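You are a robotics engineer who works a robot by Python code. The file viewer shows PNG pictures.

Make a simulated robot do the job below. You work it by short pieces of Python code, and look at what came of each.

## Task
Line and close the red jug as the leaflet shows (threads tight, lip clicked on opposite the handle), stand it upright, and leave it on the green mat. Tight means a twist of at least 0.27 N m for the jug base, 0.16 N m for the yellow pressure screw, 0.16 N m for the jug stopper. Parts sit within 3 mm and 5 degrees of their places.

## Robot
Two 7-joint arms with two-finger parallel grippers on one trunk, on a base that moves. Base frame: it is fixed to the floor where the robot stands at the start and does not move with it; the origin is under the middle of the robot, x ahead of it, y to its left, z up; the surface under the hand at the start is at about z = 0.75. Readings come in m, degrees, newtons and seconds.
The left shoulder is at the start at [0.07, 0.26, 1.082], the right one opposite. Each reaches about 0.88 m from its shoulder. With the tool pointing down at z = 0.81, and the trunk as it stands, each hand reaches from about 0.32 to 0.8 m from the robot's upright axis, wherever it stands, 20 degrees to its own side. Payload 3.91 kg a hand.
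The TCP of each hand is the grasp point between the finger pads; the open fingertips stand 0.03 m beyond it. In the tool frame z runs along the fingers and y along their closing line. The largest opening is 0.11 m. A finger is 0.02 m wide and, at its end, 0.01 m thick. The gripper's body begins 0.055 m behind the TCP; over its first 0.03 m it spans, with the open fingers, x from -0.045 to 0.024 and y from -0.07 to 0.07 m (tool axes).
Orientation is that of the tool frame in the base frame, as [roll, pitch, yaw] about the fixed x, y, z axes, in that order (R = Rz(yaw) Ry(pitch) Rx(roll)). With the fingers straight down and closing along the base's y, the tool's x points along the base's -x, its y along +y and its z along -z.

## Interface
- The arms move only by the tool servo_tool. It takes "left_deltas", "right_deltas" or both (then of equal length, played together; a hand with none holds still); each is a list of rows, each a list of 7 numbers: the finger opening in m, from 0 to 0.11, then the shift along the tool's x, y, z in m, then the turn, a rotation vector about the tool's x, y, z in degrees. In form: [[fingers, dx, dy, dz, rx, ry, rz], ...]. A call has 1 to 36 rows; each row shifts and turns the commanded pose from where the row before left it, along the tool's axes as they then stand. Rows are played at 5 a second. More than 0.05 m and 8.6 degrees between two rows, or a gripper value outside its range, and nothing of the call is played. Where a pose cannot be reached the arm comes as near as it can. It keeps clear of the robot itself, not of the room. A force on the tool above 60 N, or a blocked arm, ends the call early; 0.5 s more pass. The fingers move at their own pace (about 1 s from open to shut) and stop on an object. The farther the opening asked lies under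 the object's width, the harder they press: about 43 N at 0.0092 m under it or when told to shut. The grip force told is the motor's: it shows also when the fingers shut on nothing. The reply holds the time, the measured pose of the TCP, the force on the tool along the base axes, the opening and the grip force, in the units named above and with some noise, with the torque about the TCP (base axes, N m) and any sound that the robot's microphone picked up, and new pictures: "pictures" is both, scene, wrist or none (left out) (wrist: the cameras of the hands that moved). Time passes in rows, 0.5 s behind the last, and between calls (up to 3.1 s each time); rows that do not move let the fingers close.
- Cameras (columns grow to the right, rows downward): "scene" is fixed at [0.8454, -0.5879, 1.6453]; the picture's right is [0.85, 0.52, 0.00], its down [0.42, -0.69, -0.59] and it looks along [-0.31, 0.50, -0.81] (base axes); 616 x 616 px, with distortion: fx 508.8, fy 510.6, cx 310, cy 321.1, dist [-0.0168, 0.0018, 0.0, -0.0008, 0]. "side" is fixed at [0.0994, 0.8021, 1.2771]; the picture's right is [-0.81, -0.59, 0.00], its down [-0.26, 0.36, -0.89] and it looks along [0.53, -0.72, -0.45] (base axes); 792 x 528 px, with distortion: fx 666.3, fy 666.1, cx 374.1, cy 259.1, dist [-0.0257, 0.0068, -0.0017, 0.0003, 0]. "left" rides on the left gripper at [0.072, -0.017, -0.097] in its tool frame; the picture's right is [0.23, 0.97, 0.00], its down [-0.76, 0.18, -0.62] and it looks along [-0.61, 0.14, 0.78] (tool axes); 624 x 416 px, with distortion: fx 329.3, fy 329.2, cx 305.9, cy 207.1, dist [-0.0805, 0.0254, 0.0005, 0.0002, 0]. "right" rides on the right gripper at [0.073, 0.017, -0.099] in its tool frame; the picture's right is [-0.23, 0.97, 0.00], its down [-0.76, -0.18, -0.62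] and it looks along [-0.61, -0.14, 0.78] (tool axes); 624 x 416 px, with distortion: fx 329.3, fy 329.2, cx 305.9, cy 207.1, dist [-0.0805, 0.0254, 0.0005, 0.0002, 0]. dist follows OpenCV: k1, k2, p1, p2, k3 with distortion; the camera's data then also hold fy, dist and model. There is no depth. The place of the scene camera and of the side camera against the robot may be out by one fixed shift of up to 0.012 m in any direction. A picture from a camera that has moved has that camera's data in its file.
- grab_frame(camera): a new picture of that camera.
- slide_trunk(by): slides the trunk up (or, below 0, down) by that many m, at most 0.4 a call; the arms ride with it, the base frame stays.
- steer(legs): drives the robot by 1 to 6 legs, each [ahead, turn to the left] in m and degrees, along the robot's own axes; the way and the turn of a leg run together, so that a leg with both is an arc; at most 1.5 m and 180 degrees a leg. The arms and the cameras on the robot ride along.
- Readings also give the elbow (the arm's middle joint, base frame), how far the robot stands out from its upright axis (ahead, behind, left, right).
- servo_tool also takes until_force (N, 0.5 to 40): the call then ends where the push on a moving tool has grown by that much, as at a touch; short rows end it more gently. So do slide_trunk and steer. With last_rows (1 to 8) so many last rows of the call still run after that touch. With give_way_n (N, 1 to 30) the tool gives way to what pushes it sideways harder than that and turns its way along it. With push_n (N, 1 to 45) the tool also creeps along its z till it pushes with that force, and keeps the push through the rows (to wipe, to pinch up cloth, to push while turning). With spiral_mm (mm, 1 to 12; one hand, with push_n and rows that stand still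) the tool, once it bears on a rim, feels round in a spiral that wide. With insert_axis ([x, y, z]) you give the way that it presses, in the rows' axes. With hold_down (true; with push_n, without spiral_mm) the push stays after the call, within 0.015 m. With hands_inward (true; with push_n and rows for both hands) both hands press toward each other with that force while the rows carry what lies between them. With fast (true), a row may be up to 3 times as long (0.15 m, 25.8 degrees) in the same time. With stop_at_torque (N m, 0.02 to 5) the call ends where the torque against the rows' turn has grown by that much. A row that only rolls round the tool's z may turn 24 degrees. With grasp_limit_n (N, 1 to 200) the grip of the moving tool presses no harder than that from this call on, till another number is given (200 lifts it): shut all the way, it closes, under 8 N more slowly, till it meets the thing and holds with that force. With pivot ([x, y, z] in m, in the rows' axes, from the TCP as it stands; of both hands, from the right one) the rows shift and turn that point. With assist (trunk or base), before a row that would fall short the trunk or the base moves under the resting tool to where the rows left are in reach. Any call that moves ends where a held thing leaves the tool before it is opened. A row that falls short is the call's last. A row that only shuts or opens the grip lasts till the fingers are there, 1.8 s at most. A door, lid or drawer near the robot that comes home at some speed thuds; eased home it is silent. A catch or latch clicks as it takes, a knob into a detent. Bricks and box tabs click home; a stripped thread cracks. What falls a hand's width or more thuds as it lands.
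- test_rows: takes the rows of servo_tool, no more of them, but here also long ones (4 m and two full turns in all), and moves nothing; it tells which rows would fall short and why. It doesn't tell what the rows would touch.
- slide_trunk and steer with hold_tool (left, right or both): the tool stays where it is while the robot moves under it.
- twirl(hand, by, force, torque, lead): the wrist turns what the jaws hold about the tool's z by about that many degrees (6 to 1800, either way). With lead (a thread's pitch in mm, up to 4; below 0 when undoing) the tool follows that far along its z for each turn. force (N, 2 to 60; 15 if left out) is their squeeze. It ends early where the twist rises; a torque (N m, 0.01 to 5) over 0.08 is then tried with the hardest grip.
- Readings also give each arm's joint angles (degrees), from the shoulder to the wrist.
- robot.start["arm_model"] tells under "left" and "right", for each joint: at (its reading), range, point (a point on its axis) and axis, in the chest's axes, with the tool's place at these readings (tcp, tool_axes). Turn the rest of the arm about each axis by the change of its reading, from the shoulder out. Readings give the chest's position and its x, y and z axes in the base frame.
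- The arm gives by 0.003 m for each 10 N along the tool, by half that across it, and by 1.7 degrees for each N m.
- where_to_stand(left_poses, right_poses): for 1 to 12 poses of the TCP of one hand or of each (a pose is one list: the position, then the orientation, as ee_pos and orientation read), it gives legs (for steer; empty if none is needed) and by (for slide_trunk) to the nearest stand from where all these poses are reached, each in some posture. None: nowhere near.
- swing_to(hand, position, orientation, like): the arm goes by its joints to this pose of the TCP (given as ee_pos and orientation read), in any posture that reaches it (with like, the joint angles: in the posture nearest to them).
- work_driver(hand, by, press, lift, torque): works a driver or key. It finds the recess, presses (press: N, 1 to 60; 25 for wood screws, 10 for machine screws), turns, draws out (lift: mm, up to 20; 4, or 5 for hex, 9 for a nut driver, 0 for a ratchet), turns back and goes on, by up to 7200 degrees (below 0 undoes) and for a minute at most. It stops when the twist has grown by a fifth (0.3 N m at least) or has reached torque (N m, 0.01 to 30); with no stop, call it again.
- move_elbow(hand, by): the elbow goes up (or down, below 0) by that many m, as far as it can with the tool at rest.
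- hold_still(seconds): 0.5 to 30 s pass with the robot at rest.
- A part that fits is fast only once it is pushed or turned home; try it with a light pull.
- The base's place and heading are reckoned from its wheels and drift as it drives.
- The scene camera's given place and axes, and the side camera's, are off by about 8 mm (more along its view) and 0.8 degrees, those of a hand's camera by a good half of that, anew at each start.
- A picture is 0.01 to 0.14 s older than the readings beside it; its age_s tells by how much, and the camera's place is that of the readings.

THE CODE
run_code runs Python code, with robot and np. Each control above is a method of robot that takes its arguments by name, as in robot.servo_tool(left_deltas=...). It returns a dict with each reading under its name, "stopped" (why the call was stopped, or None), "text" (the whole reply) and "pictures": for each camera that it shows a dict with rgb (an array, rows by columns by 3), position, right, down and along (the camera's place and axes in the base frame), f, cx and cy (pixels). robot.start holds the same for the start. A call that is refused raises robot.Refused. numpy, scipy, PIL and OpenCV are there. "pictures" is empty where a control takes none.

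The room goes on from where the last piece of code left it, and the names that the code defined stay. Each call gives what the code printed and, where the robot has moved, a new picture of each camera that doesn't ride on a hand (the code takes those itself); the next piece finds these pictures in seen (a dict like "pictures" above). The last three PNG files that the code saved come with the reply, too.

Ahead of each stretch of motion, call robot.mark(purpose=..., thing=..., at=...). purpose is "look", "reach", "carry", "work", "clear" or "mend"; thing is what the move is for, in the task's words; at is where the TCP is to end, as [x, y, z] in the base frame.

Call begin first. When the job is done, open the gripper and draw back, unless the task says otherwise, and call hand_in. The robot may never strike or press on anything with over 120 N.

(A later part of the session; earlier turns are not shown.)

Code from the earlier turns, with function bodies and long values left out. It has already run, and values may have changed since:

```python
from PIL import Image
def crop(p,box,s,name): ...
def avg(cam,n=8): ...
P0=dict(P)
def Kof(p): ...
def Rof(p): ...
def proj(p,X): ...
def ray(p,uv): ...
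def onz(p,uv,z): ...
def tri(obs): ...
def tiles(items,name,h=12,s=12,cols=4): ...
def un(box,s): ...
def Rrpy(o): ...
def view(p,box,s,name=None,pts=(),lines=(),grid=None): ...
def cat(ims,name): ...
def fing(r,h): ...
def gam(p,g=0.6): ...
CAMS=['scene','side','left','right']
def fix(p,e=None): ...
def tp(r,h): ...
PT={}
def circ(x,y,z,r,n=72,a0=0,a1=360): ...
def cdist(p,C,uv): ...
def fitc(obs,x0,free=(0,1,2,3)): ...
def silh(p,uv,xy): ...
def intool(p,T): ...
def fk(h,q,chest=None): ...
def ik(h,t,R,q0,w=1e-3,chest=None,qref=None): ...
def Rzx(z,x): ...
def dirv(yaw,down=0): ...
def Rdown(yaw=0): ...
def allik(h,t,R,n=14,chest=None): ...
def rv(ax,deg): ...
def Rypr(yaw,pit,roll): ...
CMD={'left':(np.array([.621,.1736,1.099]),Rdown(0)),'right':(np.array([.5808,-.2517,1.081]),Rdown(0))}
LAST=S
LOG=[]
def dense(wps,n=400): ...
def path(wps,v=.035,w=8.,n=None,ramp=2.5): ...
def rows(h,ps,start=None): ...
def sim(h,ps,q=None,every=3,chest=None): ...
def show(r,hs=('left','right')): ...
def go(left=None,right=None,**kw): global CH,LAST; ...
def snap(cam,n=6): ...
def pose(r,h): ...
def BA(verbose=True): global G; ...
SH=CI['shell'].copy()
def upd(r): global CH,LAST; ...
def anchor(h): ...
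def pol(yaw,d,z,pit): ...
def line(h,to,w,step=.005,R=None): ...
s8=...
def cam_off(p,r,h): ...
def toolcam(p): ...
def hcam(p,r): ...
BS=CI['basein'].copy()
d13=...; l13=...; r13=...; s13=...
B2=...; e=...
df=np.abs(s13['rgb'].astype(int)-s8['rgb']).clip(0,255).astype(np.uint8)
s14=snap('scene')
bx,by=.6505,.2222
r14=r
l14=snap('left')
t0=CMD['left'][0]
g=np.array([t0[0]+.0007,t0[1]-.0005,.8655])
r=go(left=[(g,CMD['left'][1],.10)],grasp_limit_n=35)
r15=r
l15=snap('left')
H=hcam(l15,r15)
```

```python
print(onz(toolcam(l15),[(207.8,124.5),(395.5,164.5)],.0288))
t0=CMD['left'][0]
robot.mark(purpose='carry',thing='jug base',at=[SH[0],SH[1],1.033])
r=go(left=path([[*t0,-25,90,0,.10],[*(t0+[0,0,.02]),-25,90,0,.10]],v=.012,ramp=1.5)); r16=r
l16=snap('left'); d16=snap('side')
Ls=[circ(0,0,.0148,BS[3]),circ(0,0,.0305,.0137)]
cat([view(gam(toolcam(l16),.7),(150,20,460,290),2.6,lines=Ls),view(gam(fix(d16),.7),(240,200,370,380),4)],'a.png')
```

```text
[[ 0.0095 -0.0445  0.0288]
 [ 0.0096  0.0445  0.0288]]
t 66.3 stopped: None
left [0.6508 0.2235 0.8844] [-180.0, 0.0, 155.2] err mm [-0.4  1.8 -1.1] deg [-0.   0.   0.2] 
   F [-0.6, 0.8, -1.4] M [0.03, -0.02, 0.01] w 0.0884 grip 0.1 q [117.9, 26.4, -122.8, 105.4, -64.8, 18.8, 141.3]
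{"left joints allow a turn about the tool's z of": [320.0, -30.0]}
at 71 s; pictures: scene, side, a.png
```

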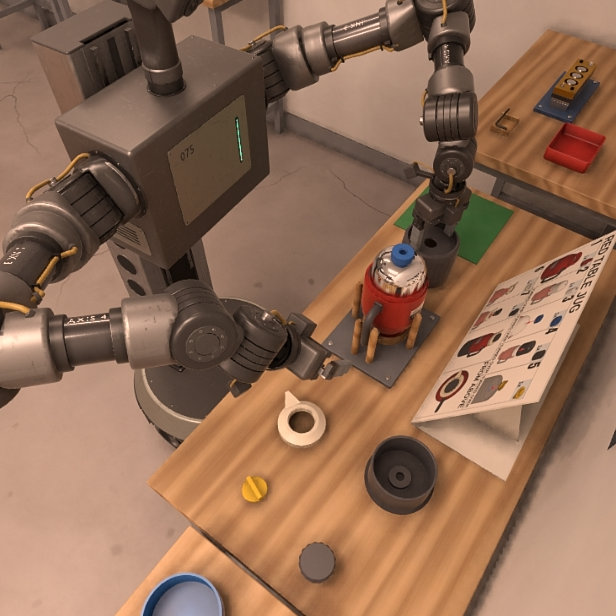

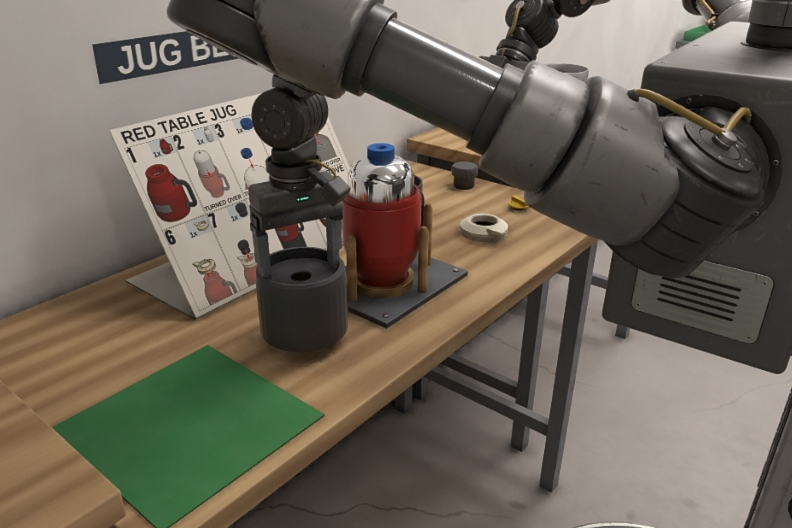

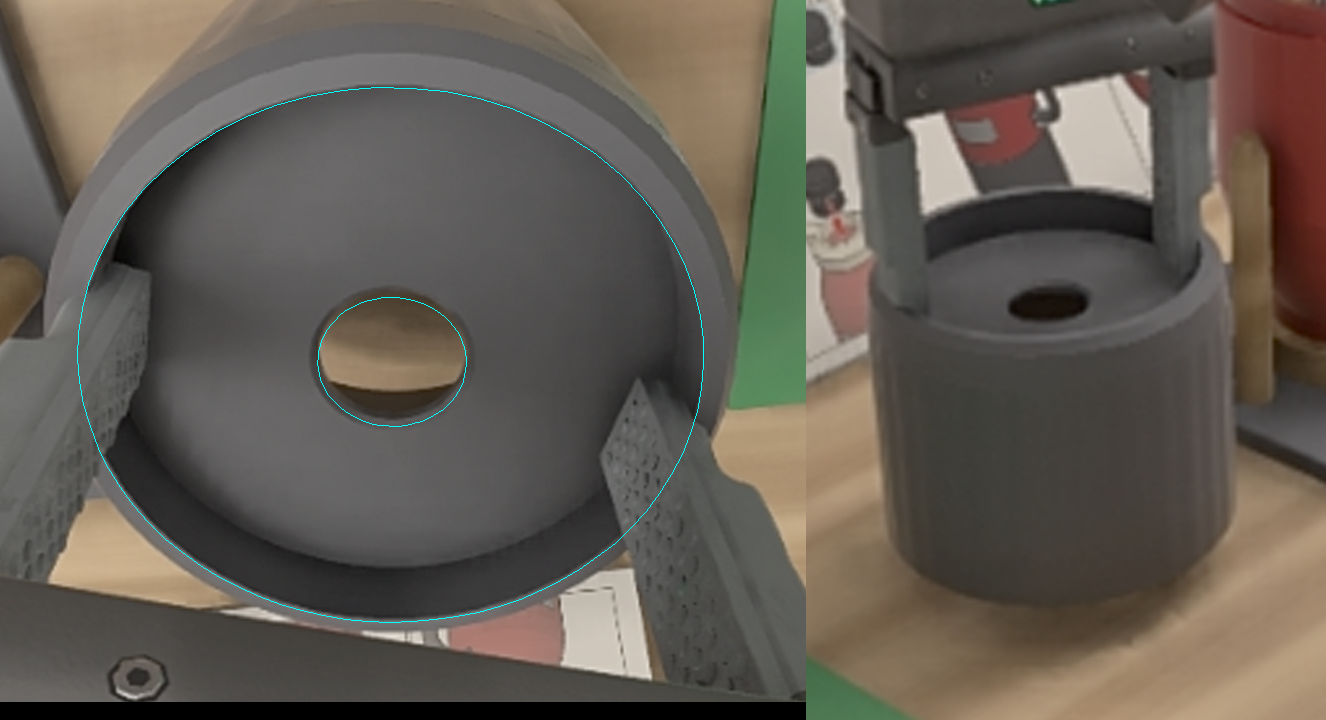

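```python
t0=CMD['left'][0]; X,Y=.6503,.0381
ps=path([[*t0,-25,90,0,.1],[t0[0],t0[1]-.012,1.02,-25,90,0,.1],[X,.165,1.115,-25,90,0,.1],[X,.075,1.13,-25,90,0,.1],[X,Y,1.112,-25,90,0,.1],[X,Y,1.05,-25,90,0,.1]],v=.026,ramp=4)
for p in ps: print(p[0])
t=robot.test_rows(left_deltas=rows('left',ps))['text']; print(t)
if t.startswith('every'):
    r=go(left=ps); r17=r
    l17=snap('left'); d17=snap('side'); p17=snap('right'); s17=snap('scene')
    zb=pose(r17,'left')[0][2]-.1125
    Ls=[circ(*SH[:2],.911,.0603),circ(*SH[:2],zb,.0603)]
    cat([view(gam(fix(p17),.8),(255,130,405,260),5,lines=Ls,grid=10),view(gam(fix(d17),.8),(325,100,435,230),6,lines=Ls+[circ(*SH[:2],zb+.0976,.0524)],grid=10)],'a.png')
    cat([view(gam(toolcam(l17),.7),(150,20,460,290),2.6,lines=[circ(0,0,.0148,BS[3])]),view(fix(s17),(350,190,450,320),6,lines=Ls)],'b.png')
```

```text
[0.6512 0.2217 0.8887]
[0.6512 0.2216 0.8984]
[0.6512 0.2211 0.9146]
[0.6512 0.2197 0.9372]
[0.6512 0.2174 0.9629]
[0.6512 0.2143 0.9886]
[0.6512 0.2106 1.0142]
[0.6511 0.2056 1.0395]
[0.6509 0.198  1.0642]
[0.6506 0.1878 1.088 ]
[0.6503 0.1731 1.1091]
[0.6503 0.1501 1.1201]
[0.6503 0.1248 1.1255]
[0.6503 0.0992 1.1288]
[0.6503 0.0733 1.1299]
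[0.6503 0.0487 1.1226]
[0.6503 0.0381 1.1017]
[0.6503 0.0381 1.0791]
[0.6503 0.0381 1.0629]
[0.6503 0.0381 1.0532]
[0.6503 0.0381 1.05  ]
every row is in reach
t 77.9 stopped: None
left [0.6504 0.0385 1.0488] [179.9, 0.0, 155.2] err mm [ 0.1  0.4 -1.2] deg [ 0.1 -0.   0.2] 
   F [0.5, 0.2, -2.3] M [-0.04, 0.02, 0.01] w 0.0884 grip 0.1 q [133.2, 0.0, -117.4, 84.0, -68.1, 45.8, 147.5]
{"left joints allow a turn about the tool's z of": [340.0, -30.0]}
at 87 s; pictures: scene, side, a.png, b.png
```

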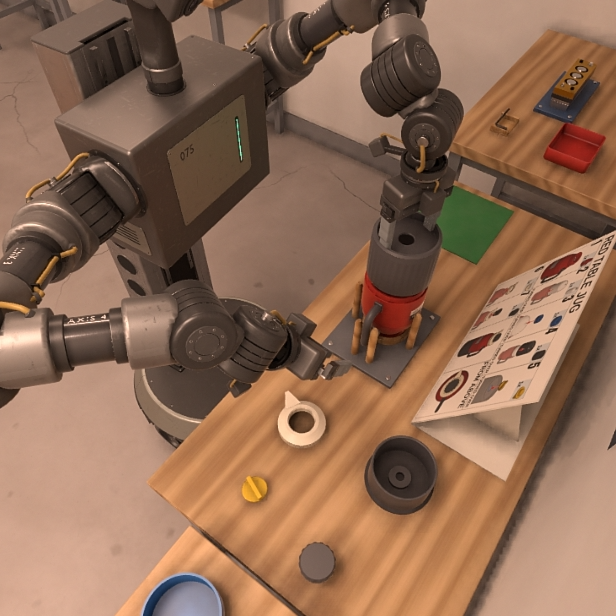

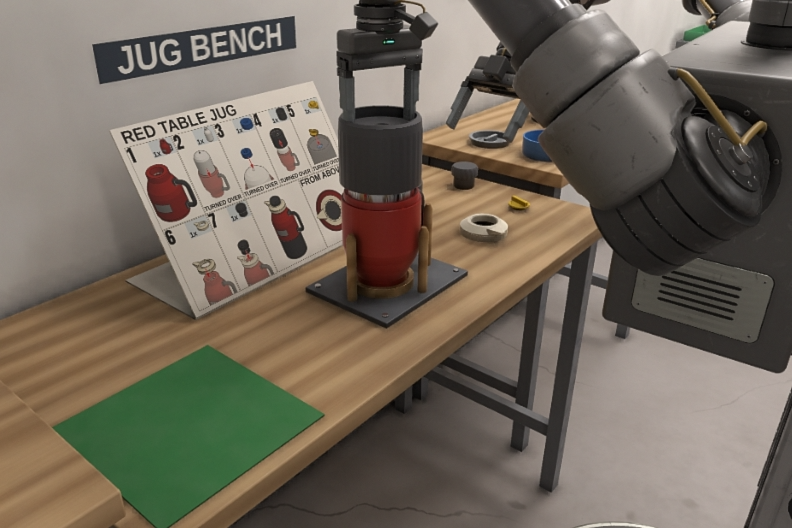

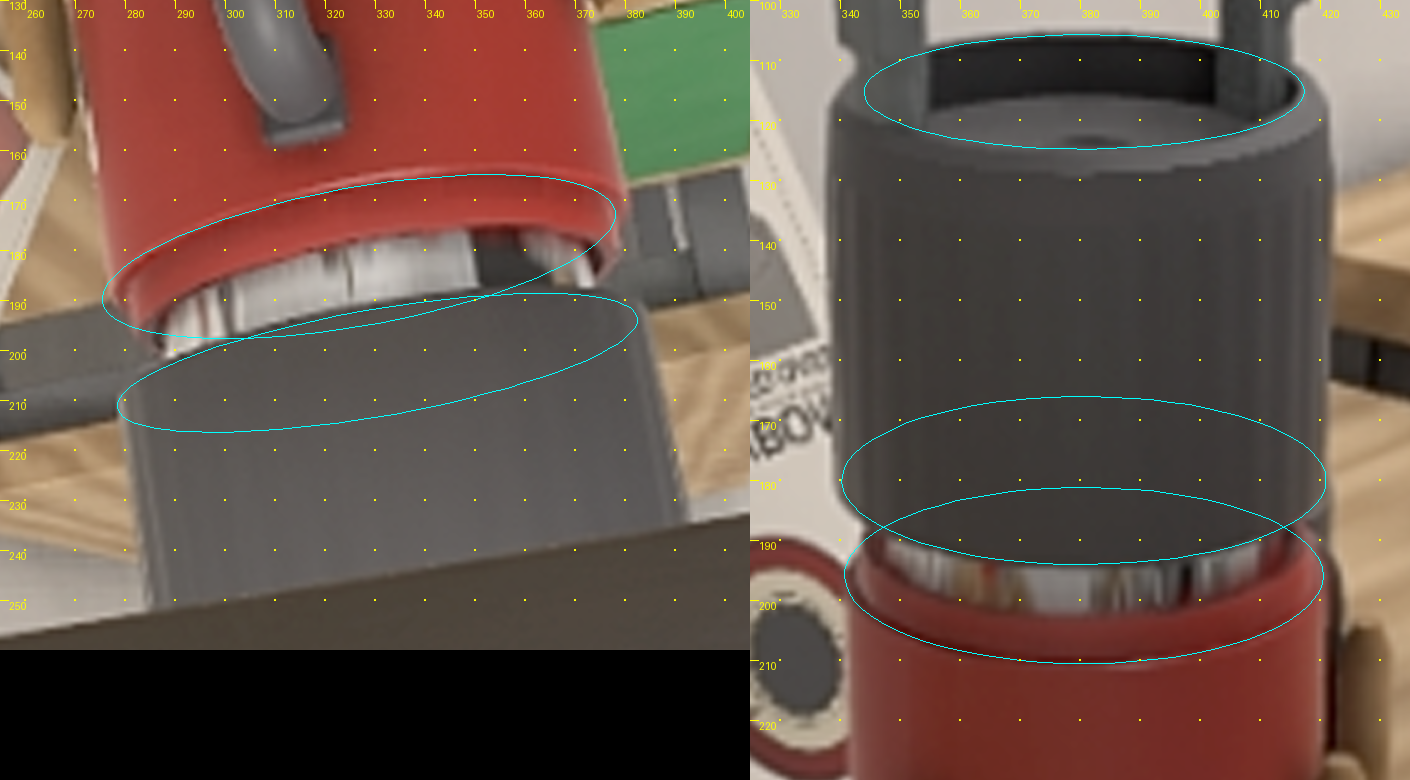

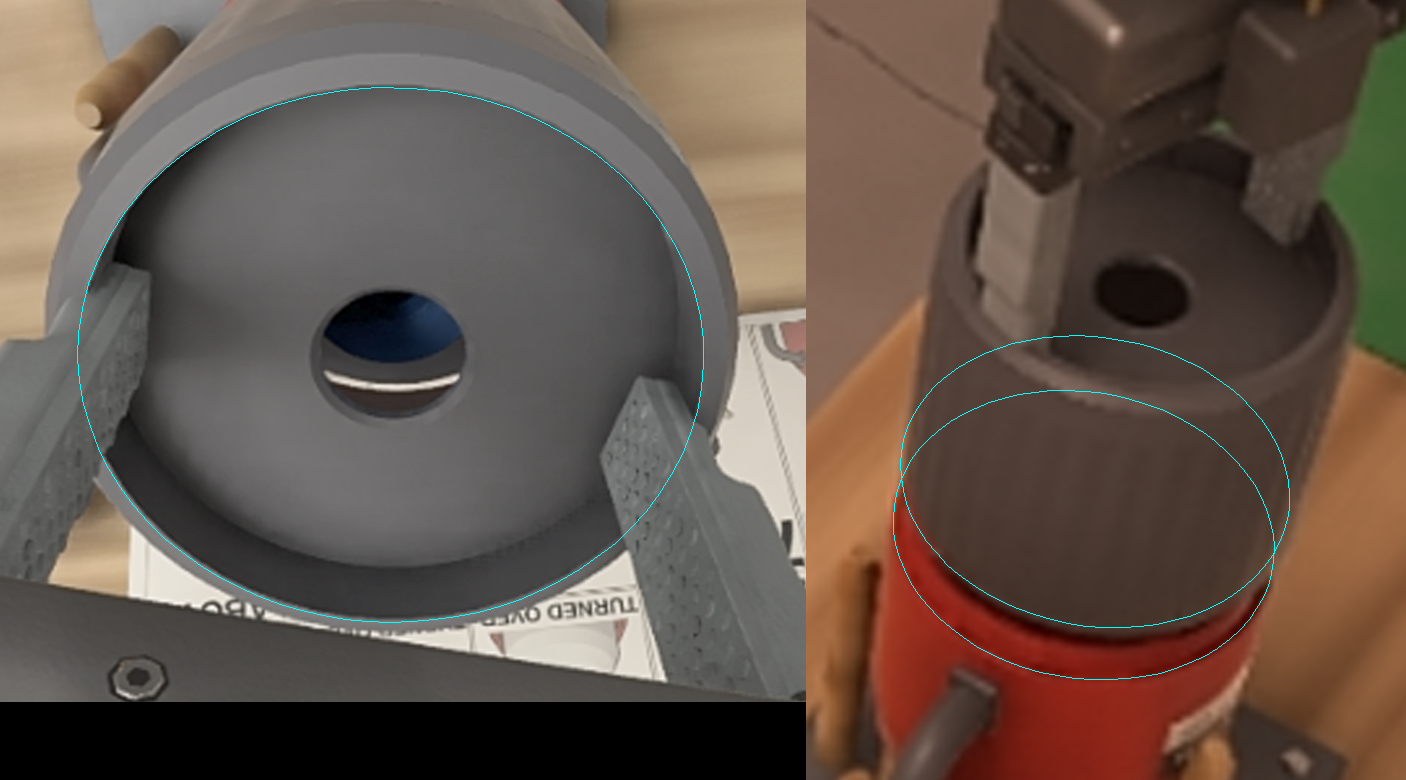

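```python
t0=CMD['left'][0]; g=t0+[-.0011,-.001,-.014]
r=go(left=line('left',g,.1,.005))
r=go(left=[(g,CMD['left'][1],.1)]*4,push_n=5); r18=r
l18=snap('left',3); d18=snap('side',3); p18=snap('right',3)
zb=pose(r18,'left')[0][2]-.1125
Ls=[circ(*SH[:2],.911,.0603),circ(*SH[:2],zb,.0603)]
cat([view(gam(fix(p18),.8),(255,130,405,260),5,grid=10),view(gam(fix(d18),.8),(325,100,435,230),6,grid=10)],'a.png')
view(gam(toolcam(l18),.7),(150,20,460,290),2.6,'b.png',lines=[circ(0,0,.0148,BS[3])])
```

```text
t 90.0 stopped: None
left [0.6502 0.0362 1.0349] [179.9, 0.0, 155.2] err mm [ 1.  -0.9 -1.1] deg [ 0.1 -0.   0.2] 
   F [-0.4, 0.3, -1.3] M [-0.01, -0.01, 0.03] w 0.0884 grip 0.1 q [131.7, 0.4, -116.6, 85.4, -67.6, 43.6, 149.0]
{"left joints allow a turn about the tool's z of": [340.0, -30.0]}
t 91.3 stopped: None
left [0.6487 0.0378 1.0296] [179.9, -0.1, 155.3] err mm [-0.5  0.7 -6.4] deg [0.1 0.  0.3] 
   F [-0.4, 1.5, 7.4] M [0.07, -0.07, 0.01] w 0.0882 grip 0.0 q [131.0, 0.6, -116.4, 86.2, -67.5, 42.5, 149.6]
{'left_mean force': [-0.11, 0.44, 0.1], 'right_mean force': [-0.02, -0.06, 0.16], "left joints allow a turn about the tool's z of": [340.0, -20.0]}
at 95 s; pictures: scene, side, a.png, b.png
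```

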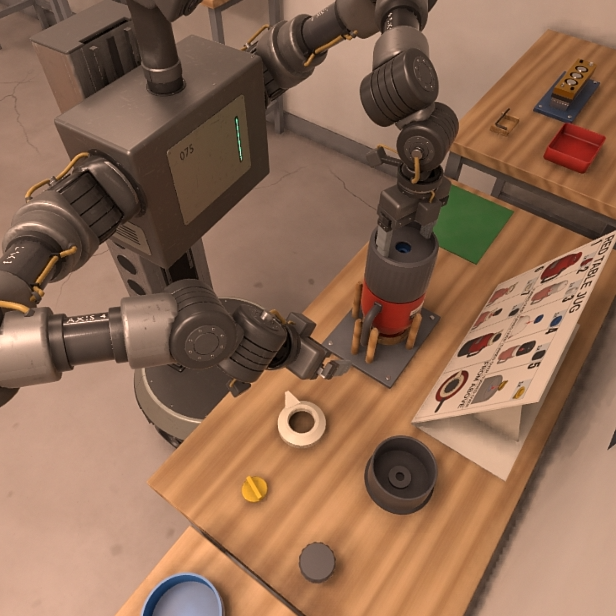

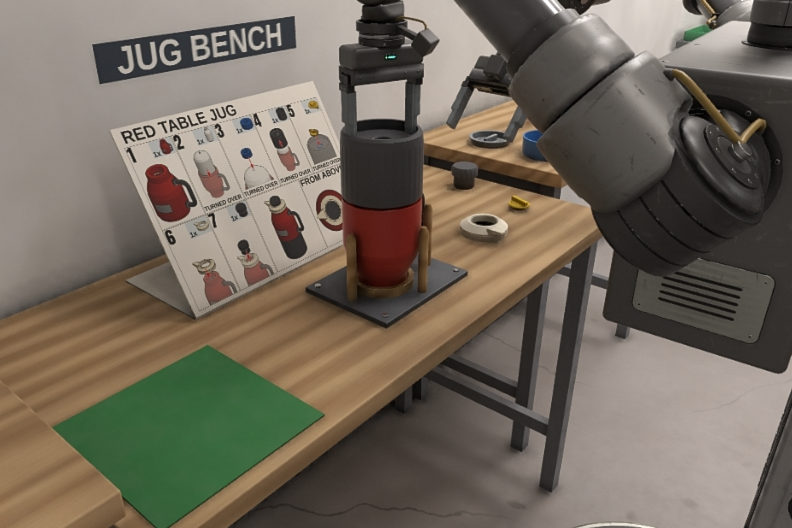

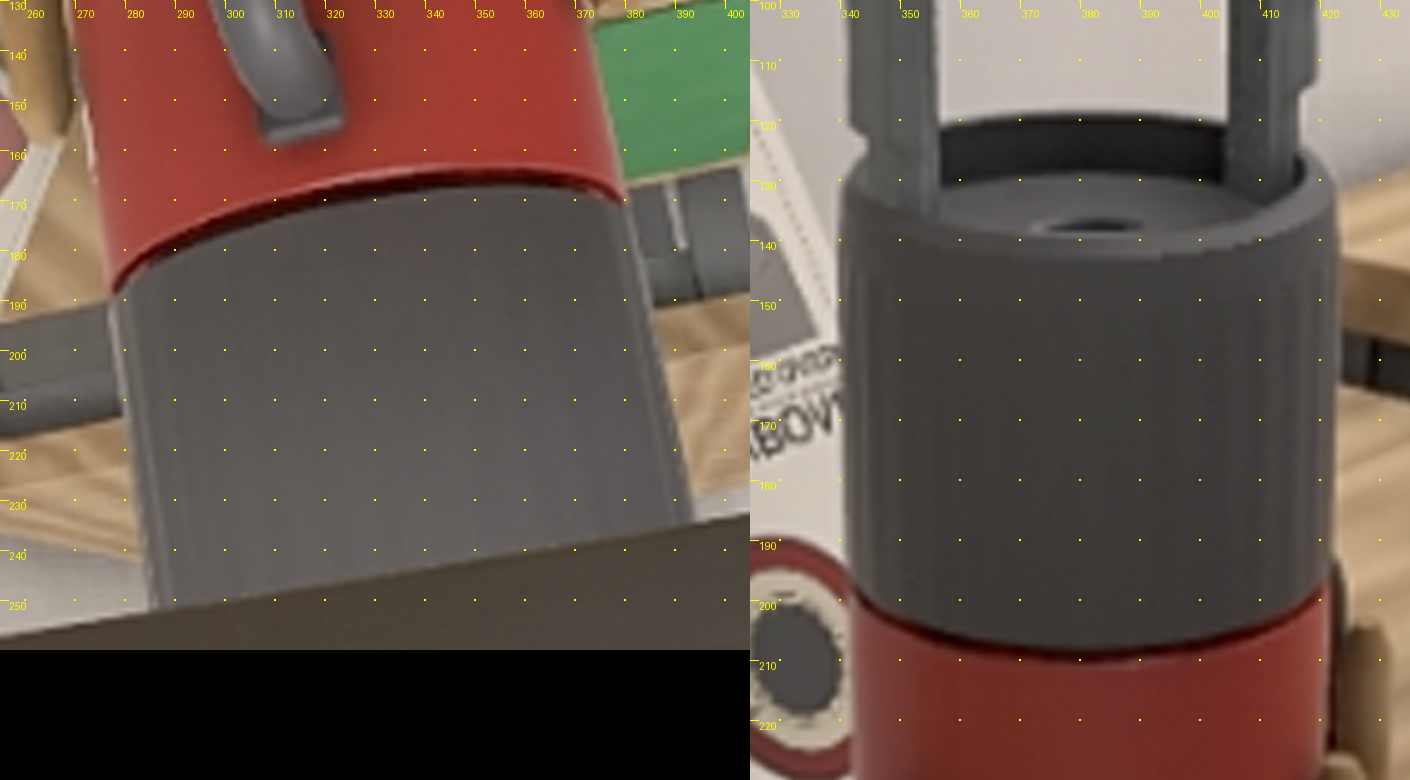

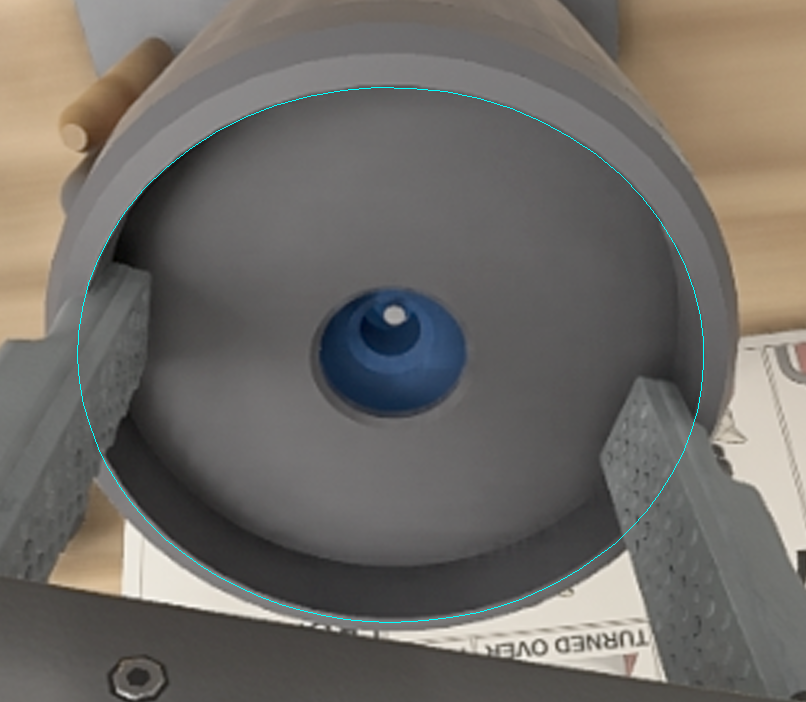

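```python
def roll(h,w,deg,step,dz=0,**kw):
    global LAST
    n=int(round(abs(deg)/step)); R0=pose(LAST,h)[1]
    r=robot.servo_tool(**{h+'_deltas':[[w,0,0,dz/n,0,0,deg/n]]*n},**kw); LAST=r; LOG.append(r)
    t,R=pose(r,h); yaw=np.degrees(np.arctan2(-R[1,0],-R[0,0]))
    CMD[h]=(t,Rdown(yaw) if r['stopped'] else CMD[h][1]@rv([0,0,1],deg)); show(r,[h]); print('   yaw',round(yaw,1)); return r
robot.mark(purpose='work',thing='jug base',at=[SH[0],SH[1],1.026])
r=roll('left',.1,192,12,push_n=5,stop_at_torque=.18)
p19=snap('right',2)
view(gam(fix(p19),.8),(255,130,405,260),5,'a.png',grid=10)
```

```text
t 98.8 stopped: None
left [0.6495 0.0382 1.027 ] [-180.0, 0.3, -36.6] err mm [0. 0. 0.] deg [0.2 0.2 0.4] 
   F [-1.6, 1.6, 4.5] M [0.07, 0.09, 0.06] w 0.0885 grip 0.1 q [143.5, -6.7, -141.5, 91.7, -28.7, 51.8, -24.1]
{"left joints allow a turn about the tool's z of": [150.0, -220.0]}
   yaw 143.4
at 100 s; pictures: scene, side, a.png
```

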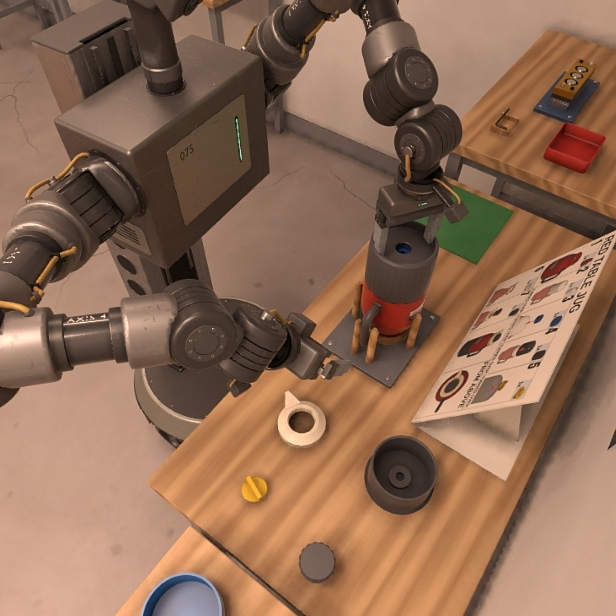

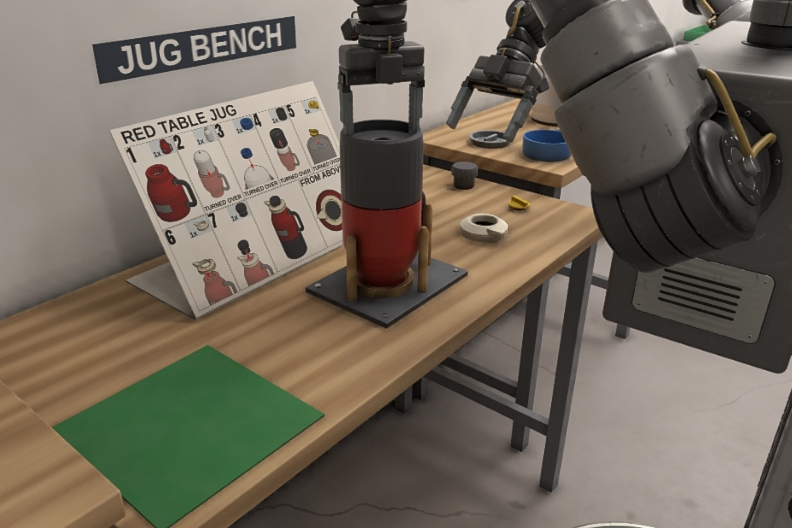

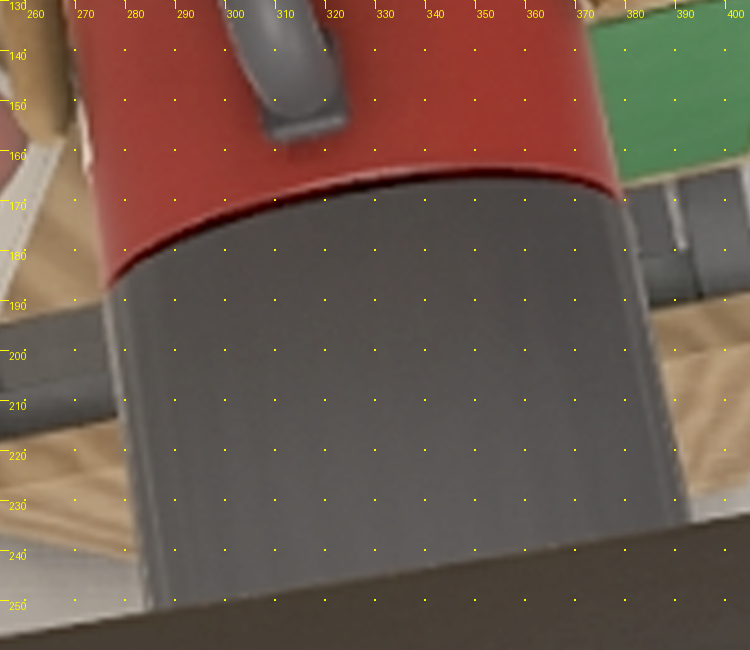

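```python
r=roll('left',.1,140,7,push_n=4,stop_at_torque=.25)
p20=snap('right',2)
view(gam(fix(p20),.8),(255,130,405,260),5,'a.png',grid=10)
```

```text
t 106.3 stopped: None
left [0.6494 0.0379 1.0269] [180.0, 0.0, -176.8] err mm [0. 0. 0.] deg [0.  0.  0.2] 
   F [1.3, 1.7, 3.3] M [0.0, 0.06, 0.07] w 0.0885 grip 0.1 q [145.9, -9.5, -147.8, 92.7, -17.6, 52.1, -158.9]
{"left joints allow a turn about the tool's z of": [10.0, -360.0]}
   yaw 3.2
at 107 s; pictures: scene, side, a.png
```

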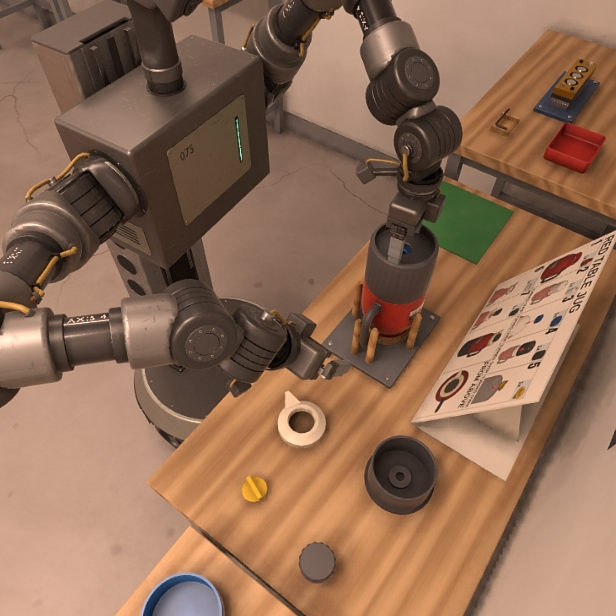

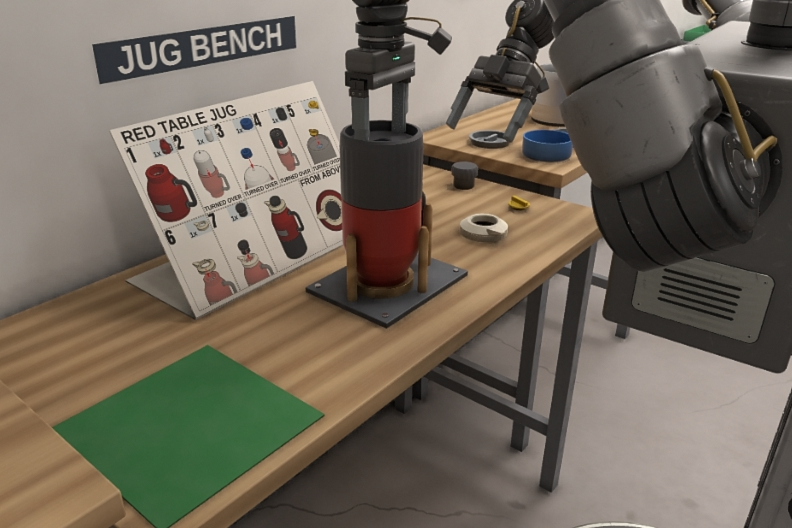

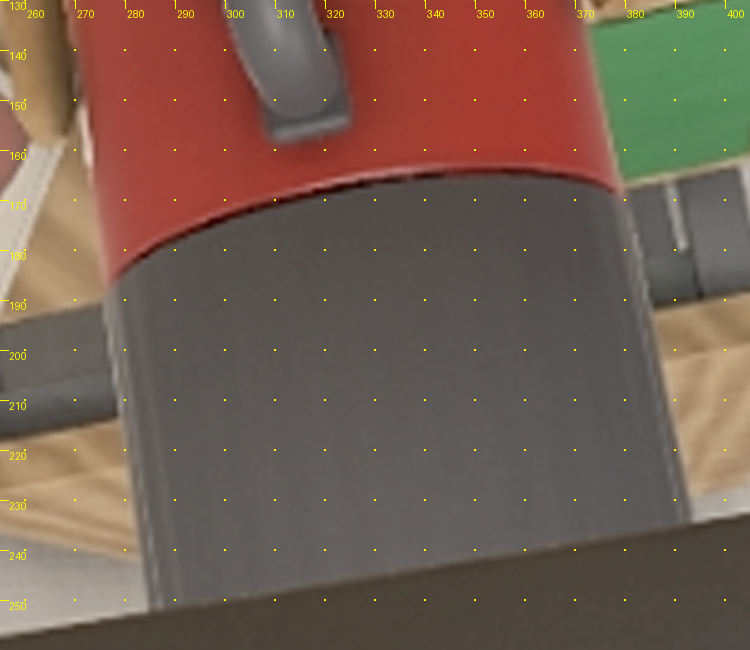

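```python
t0,R0=CMD['left']
r=go(left=[(t0+[0,0,.001],R0,.074)])
r=roll('left',.074,-216,24)
r=go(left=[(*CMD['left'],.10)])
r=roll('left',.1,180,5,push_n=4,stop_at_torque=.3)
p21=snap('right',2)
view(gam(fix(p21),.8),(255,100,405,260),5,'a.png',grid=10)
```

```text
t 110.3 stopped: None
left [0.6487 0.0373 1.0253] [179.9, 0.1, -176.9] err mm [-0.7 -0.6 -2.6] deg [ 0.1 -0.1  0.1] 
   F [0.3, -0.2, 0.0] M [-0.02, -0.01, 0.03] w 0.0744 grip 0.2 q [146.0, -9.5, -147.8, 92.9, -17.5, 52.0, -158.9]
{"left joints allow a turn about the tool's z of": [10.0, -360.0]}
t 112.6 stopped: None
left [0.6498 0.0382 1.0252] [-180.0, -0.1, 39.3] err mm [0. 0. 0.] deg [ 0.1 -0.1  0.3] 
   F [0.1, 0.0, -0.4] M [0.01, 0.03, -0.04] w 0.0744 grip 0.1 q [129.4, 1.1, -114.0, 85.9, -70.3, 40.8, 32.8]
{"left joints allow a turn about the tool's z of": [220.0, -140.0]}
   yaw -140.7
t 117.8 stopped: None
left [0.6498 0.0384 1.0251] [-180.0, -0.2, 39.3] err mm [ 0.   0.2 -0.1] deg [ 0.1 -0.2  0.3] 
   F [-0.1, 0.7, 0.1] M [0.03, -0.01, 0.0] w 0.0883 grip 0.0 q [129.4, 1.1, -114.0, 85.8, -70.3, 40.8, 32.8]
{'left_mean force': [-0.36, 0.79, 0.21], 'right_mean force': [-0.01, 0.06, 0.07], "left joints allow a turn about the tool's z of": [220.0, -140.0]}
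t 125.7 stopped: None
left [0.6502 0.0383 1.0237] [179.8, -0.2, -140.9] err mm [0. 0. 0.] deg [0.  0.3 0.1] 
   F [0.0, 0.3, 2.7] M [0.01, 0.02, 0.07] w 0.0883 grip 0.0 q [142.5, -6.0, -140.0, 91.7, -31.0, 50.9, -129.5]
{"left joints allow a turn about the tool's z of": [40.0, -320.0]}
   yaw 39.1
at 127 s; pictures: scene, side, a.png
```

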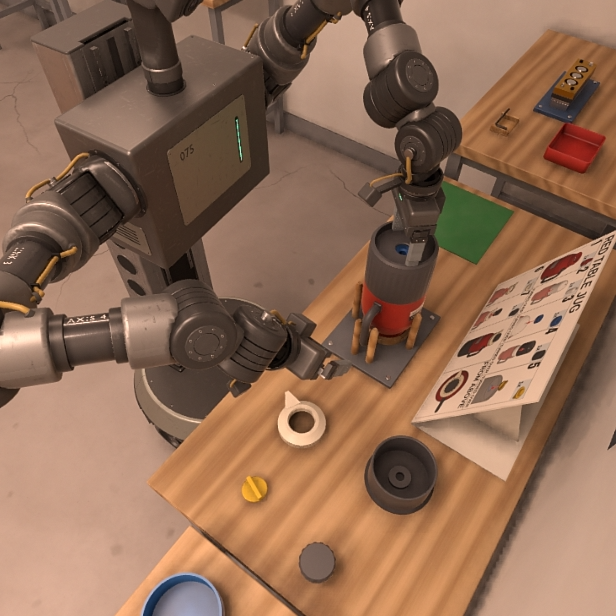

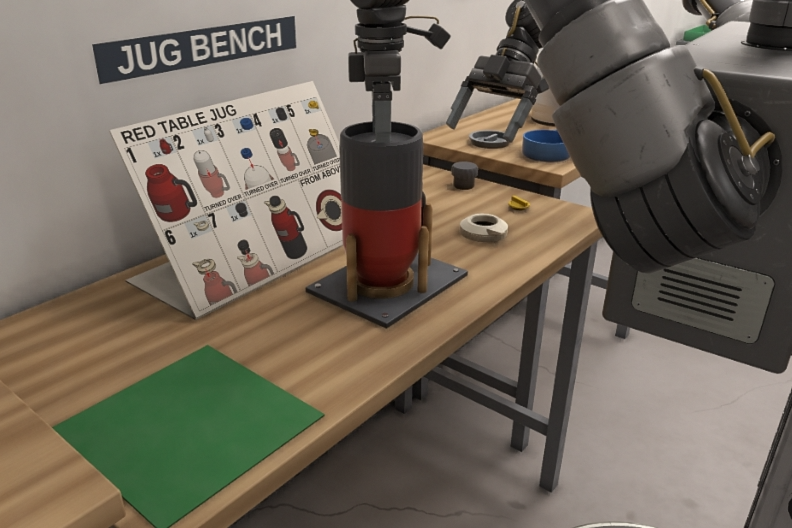

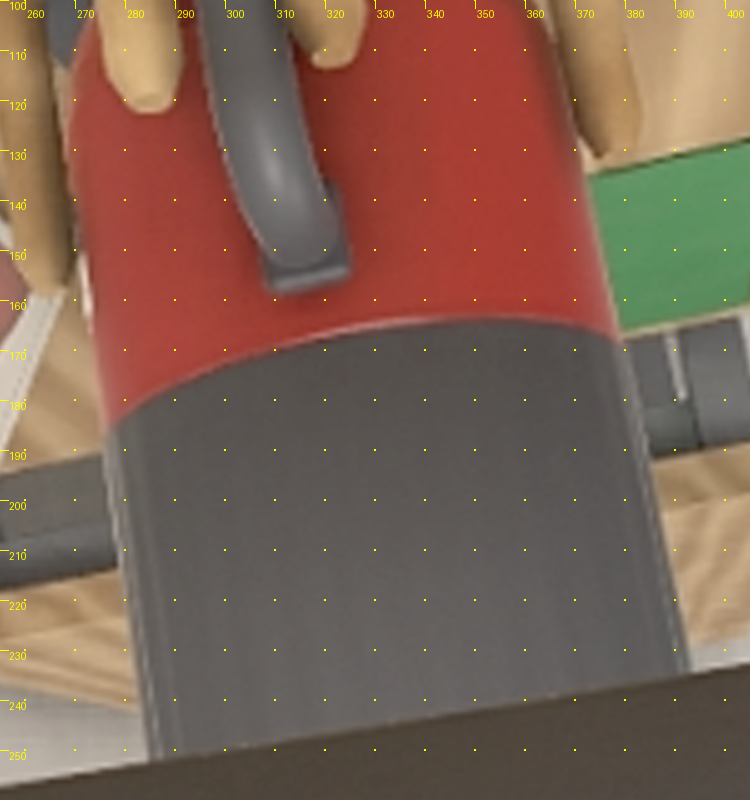

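```python
r=roll('left',.1,36,3,push_n=4,stop_at_torque=.3)
p22=snap('right',2)
view(gam(fix(p22),.8),(255,100,405,260),5,'a.png',grid=10)
```

```text
t 130.7 stopped: stopped in row 7 (left hand): the torque grew by the amount asked; the commanded pose is now the measured one
left [0.6502 0.038  1.0236] [179.8, -0.2, -156.9] err mm [0. 0. 0.] deg [ 0.1  0.3 -0. ] 
   F [-0.1, -0.7, 0.9] M [0.02, 0.01, 0.08] w 0.0883 grip 0.1 q [143.6, -7.1, -142.5, 92.1, -26.8, 51.4, -143.5]
{"left joints allow a turn about the tool's z of": [30.0, -340.0], 'stopped in row 7 (left hand)': 'the torque grew by the amount asked; the commanded pose is now the measured one'}
   yaw 23.1
at 132 s; pictures: scene, side, a.png
```

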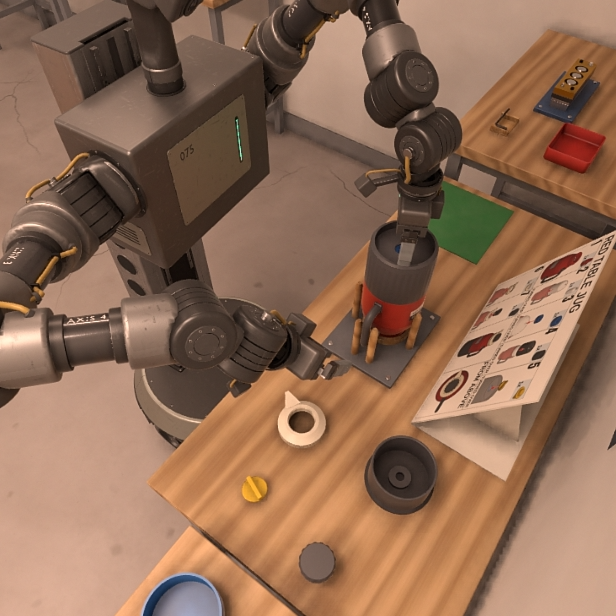

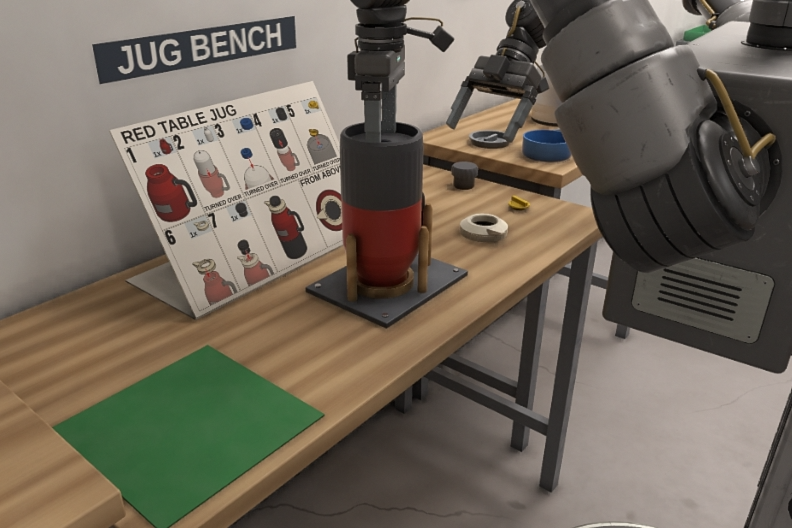

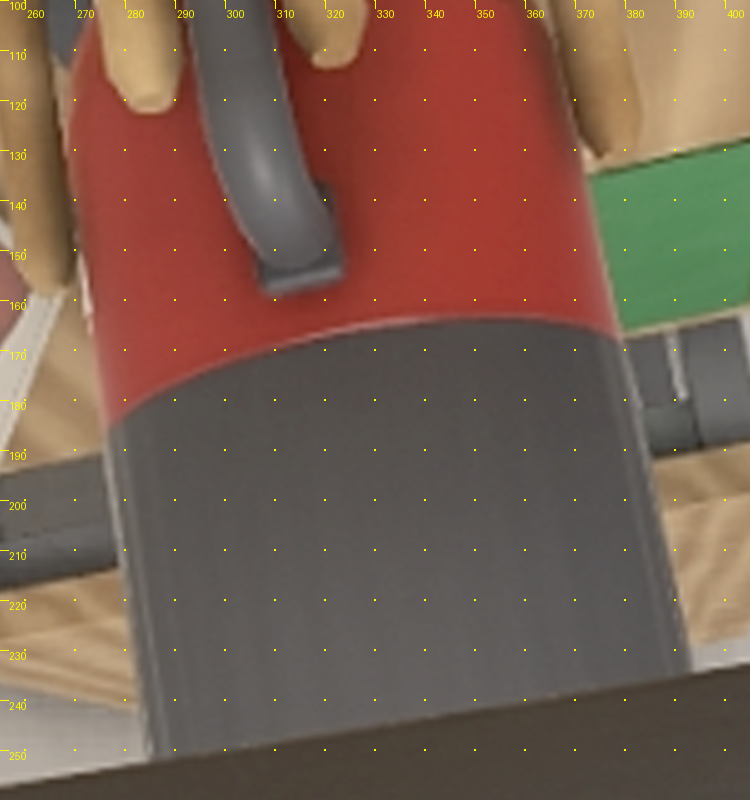

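```python
r=roll('left',.1,3,1)
```

```text
t 134.6 stopped: None
left [0.6499 0.0387 1.0229] [179.9, -0.1, -159.4] err mm [0. 0. 0.] deg [0.1 0.1 0.5] 
   F [0.2, 0.1, -0.1] M [-0.01, 0.02, 0.37] w 0.0883 grip 0.0 q [142.1, -5.8, -139.3, 91.4, -32.4, 50.8, -148.9]
{"left joints allow a turn about the tool's z of": [20.0, -340.0]}
   yaw 20.6
at 135 s; pictures: scene, side
```

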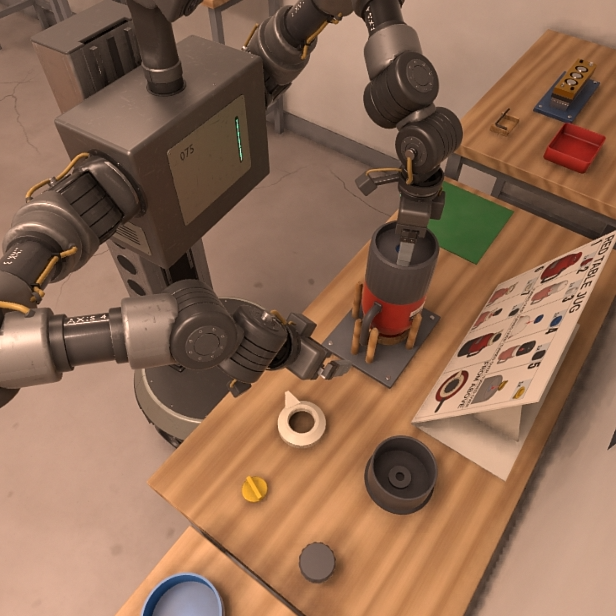

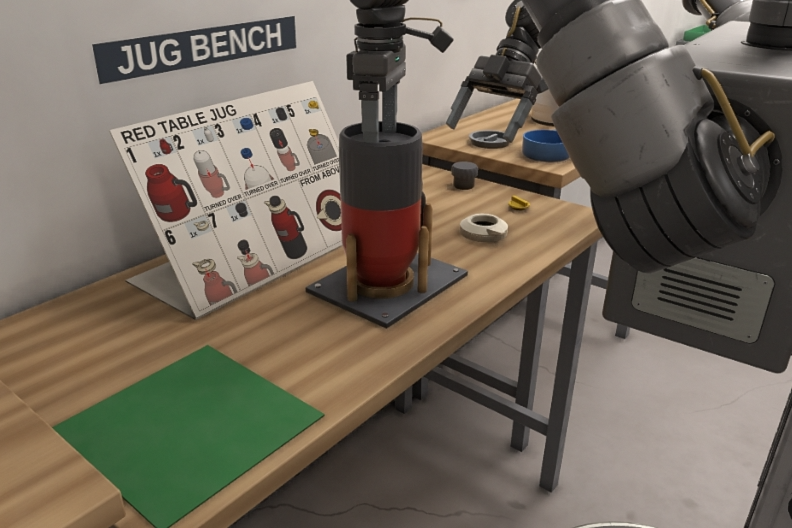

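```python
r=roll('left',.1,.8,.8)
```

```text
t 137.3 stopped: None
left [0.6498 0.0387 1.0229] [179.8, -0.1, -160.3] err mm [0. 0. 0.] deg [0.2 0.2 0.4] 
   F [1.7, 1.9, 1.1] M [0.06, -0.03, 0.4] w 0.0883 grip 0.1 q [142.2, -5.9, -139.4, 91.5, -32.2, 50.8, -149.5]
{"left joints allow a turn about the tool's z of": [20.0, -340.0]}
   yaw 19.7
at 137 s; pictures: scene, side
```

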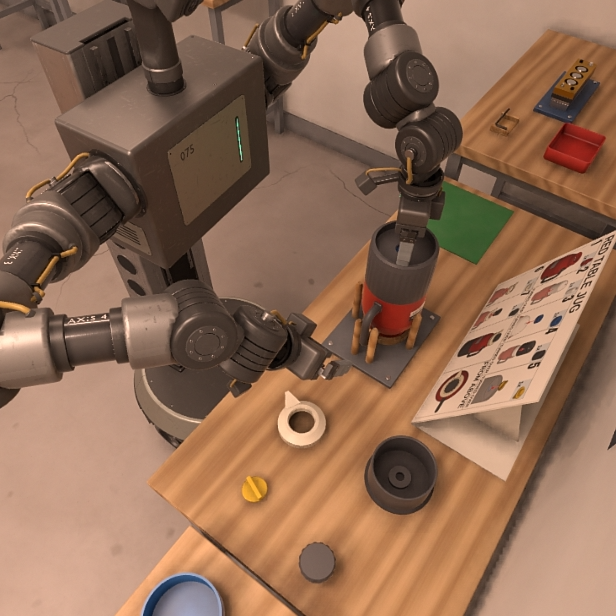

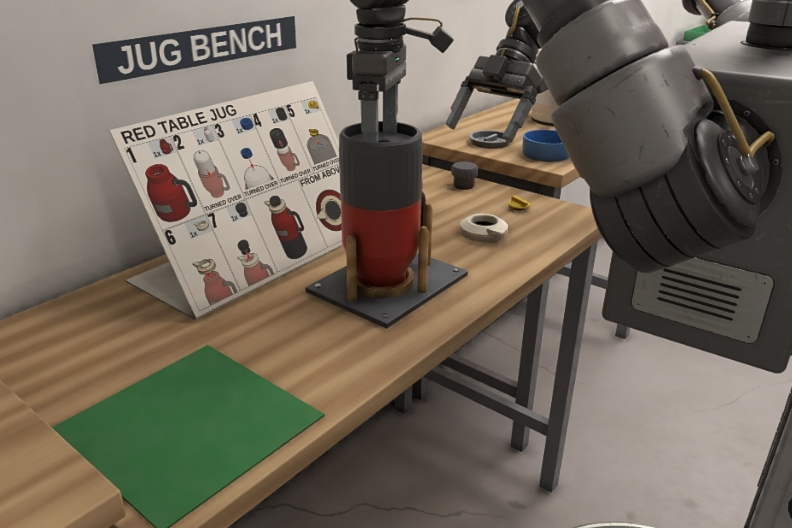

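```python
Q={c:fix(P0[c]) for c in CAMS}
ya=tri([(Q['right'],(192.3,71.3)),(Q['scene'],(247.3,476.5)),(Q['side'],(525.8,201.8))])[0]; yb=tri([(Q['right'],(192,104.5)),(Q['scene'],(259.3,496.8)),(Q['side'],(512.3,195.5))])[0]
YE=PT['yel'].copy(); yy=np.degrees(np.arctan2(*(ya-yb)[1::-1])); print(YE,yy)
t0,R0=CMD['left']; yl=np.degrees(np.arctan2(-R0[1,0],-R0[0,0]))
robot.mark(purpose='clear',thing='jug base',at=[.53,.37,1.10])
r=go(left=[(t0,R0,.074)])
psL=path([[*t0,yl,90,0,.074],[t0[0],t0[1],1.06,yl,90,0,.074],[.63,.13,1.10,yl+20,90,0,.074],[.53,.37,1.10,yl+70,90,0,.074]],n=16)
psR=path([[*CMD['right'][0],82,50,0,.11],[YE[0],YE[1]+.03,.90,140,82,0,.05],[YE[0]+.001,YE[1],.835,yy,90,0,.035]],n=16)
t=robot.test_rows(left_deltas=rows('left',psL),right_deltas=rows('right',psR))['text']; print(t); sim('right',psR)
if t.startswith('every'):
    robot.mark(purpose='reach',thing='yellow pressure screw',at=[YE[0],YE[1],.793])
    r=go(left=psL,right=psR); r23=r
    p23=snap('right'); s23=snap('scene'); d23=snap('side'); print(cam_off(p23,r23,'right'))
    view(hcam(p23,r23),(220,60,400,210),6,'a.png',grid=10,lines=[np.array([ya,yb]),circ(*YE[:2],.762,.0223)])
    cat([view(gam(fix(s23),.8),(355,210,450,340),6,grid=10),view(gam(fix(d23),.8),(325,100,445,230),6,grid=10)],'b.png')
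```

```text
[ 0.6154 -0.3979  0.7719] 155.50163483483476
t 138.7 stopped: None
left [0.6513 0.0378 1.0236] [179.8, -0.3, -160.9] err mm [ 1.5 -0.9  0.7] deg [ 0.1  0.3 -0.2] 
   F [-0.3, -0.2, 0.4] M [0.05, 0.02, 0.05] w 0.0734 grip 0.0 q [142.2, -6.0, -139.5, 91.5, -32.0, 50.8, -150.1]
{'left_mean force': [0.4, 0.25, 0.28], 'right_mean force': [-0.09, 0.07, -0.16], "left joints allow a turn about the tool's z of": [20.0, -340.0]}
every row is in reach
0 [ 0.615 -0.221  0.98 ] [ 127.   54. -123.  117.  -37.   29.   83.] 0.0 0.0 [ 0.4  -0.55  1.22  0.56 -0.38  1.18]
3 [ 0.615 -0.262  0.973] [ 131.   49. -129.  110.  -45.   40.   63.] 0.0 0.0 [ 0.41 -0.53  1.24  0.58 -0.38  1.2 ]
6 [ 0.615 -0.306  0.953] [ 133.   43. -139.  105.  -51.   44.   39.] 0.0 0.0 [ 0.43 -0.5   1.27  0.61 -0.37  1.2 ]
9 [ 0.615 -0.345  0.923] [ 134.   39. -146.  105.  -53.   38.   19.] 0.0 0.0 [ 0.44 -0.48  1.28  0.61 -0.37  1.18]
12 [ 0.616 -0.38   0.88 ] [ 130.   41. -147.  107.  -55.   25.    1.] 0.0 0.0 [ 0.44 -0.5   1.26  0.61 -0.37  1.14]
15 [ 0.616 -0.398  0.835] [ 125.   44. -147.  109.  -54.   14.   -9.] 0.0 0.0 [ 0.45 -0.51  1.23  0.6  -0.39  1.1 ]
t 142.6 stopped: None
left [0.5304 0.3693 1.1011] [179.9, 0.0, -90.9] err mm [ 0.4 -0.7  1.1] deg [ 0.   0.1 -0.2] 
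   F [0.6, 0.8, 0.7] M [-0.02, 0.0, 0.02] w 0.0734 grip 0.0 q [161.7, 42.0, -137.9, 115.8, -78.9, 46.0, -124.7]
right [ 0.6146 -0.3984  0.8359] [179.8, 0.3, -24.4] err mm [-1.8 -0.5  0.9] deg [-0.1  0.4  0.1] 
   F [-0.7, 0.2, -0.6] M [-0.01, 0.01, 0.04] w 0.0372 grip 0.1 q [116.8, 50.2, -129.3, 108.1, -67.9, 10.6, -11.5]
{"left joints allow a turn about the tool's z of": [40.0, -290.0], "right joints allow a turn about the tool's z of": [180.0, -160.0]}
(array([ 71.3,  17.4, -98. ]), array([ 0.17,  0.01, -0.03]))
at 143 s; pictures: scene, side, a.png, b.png
```

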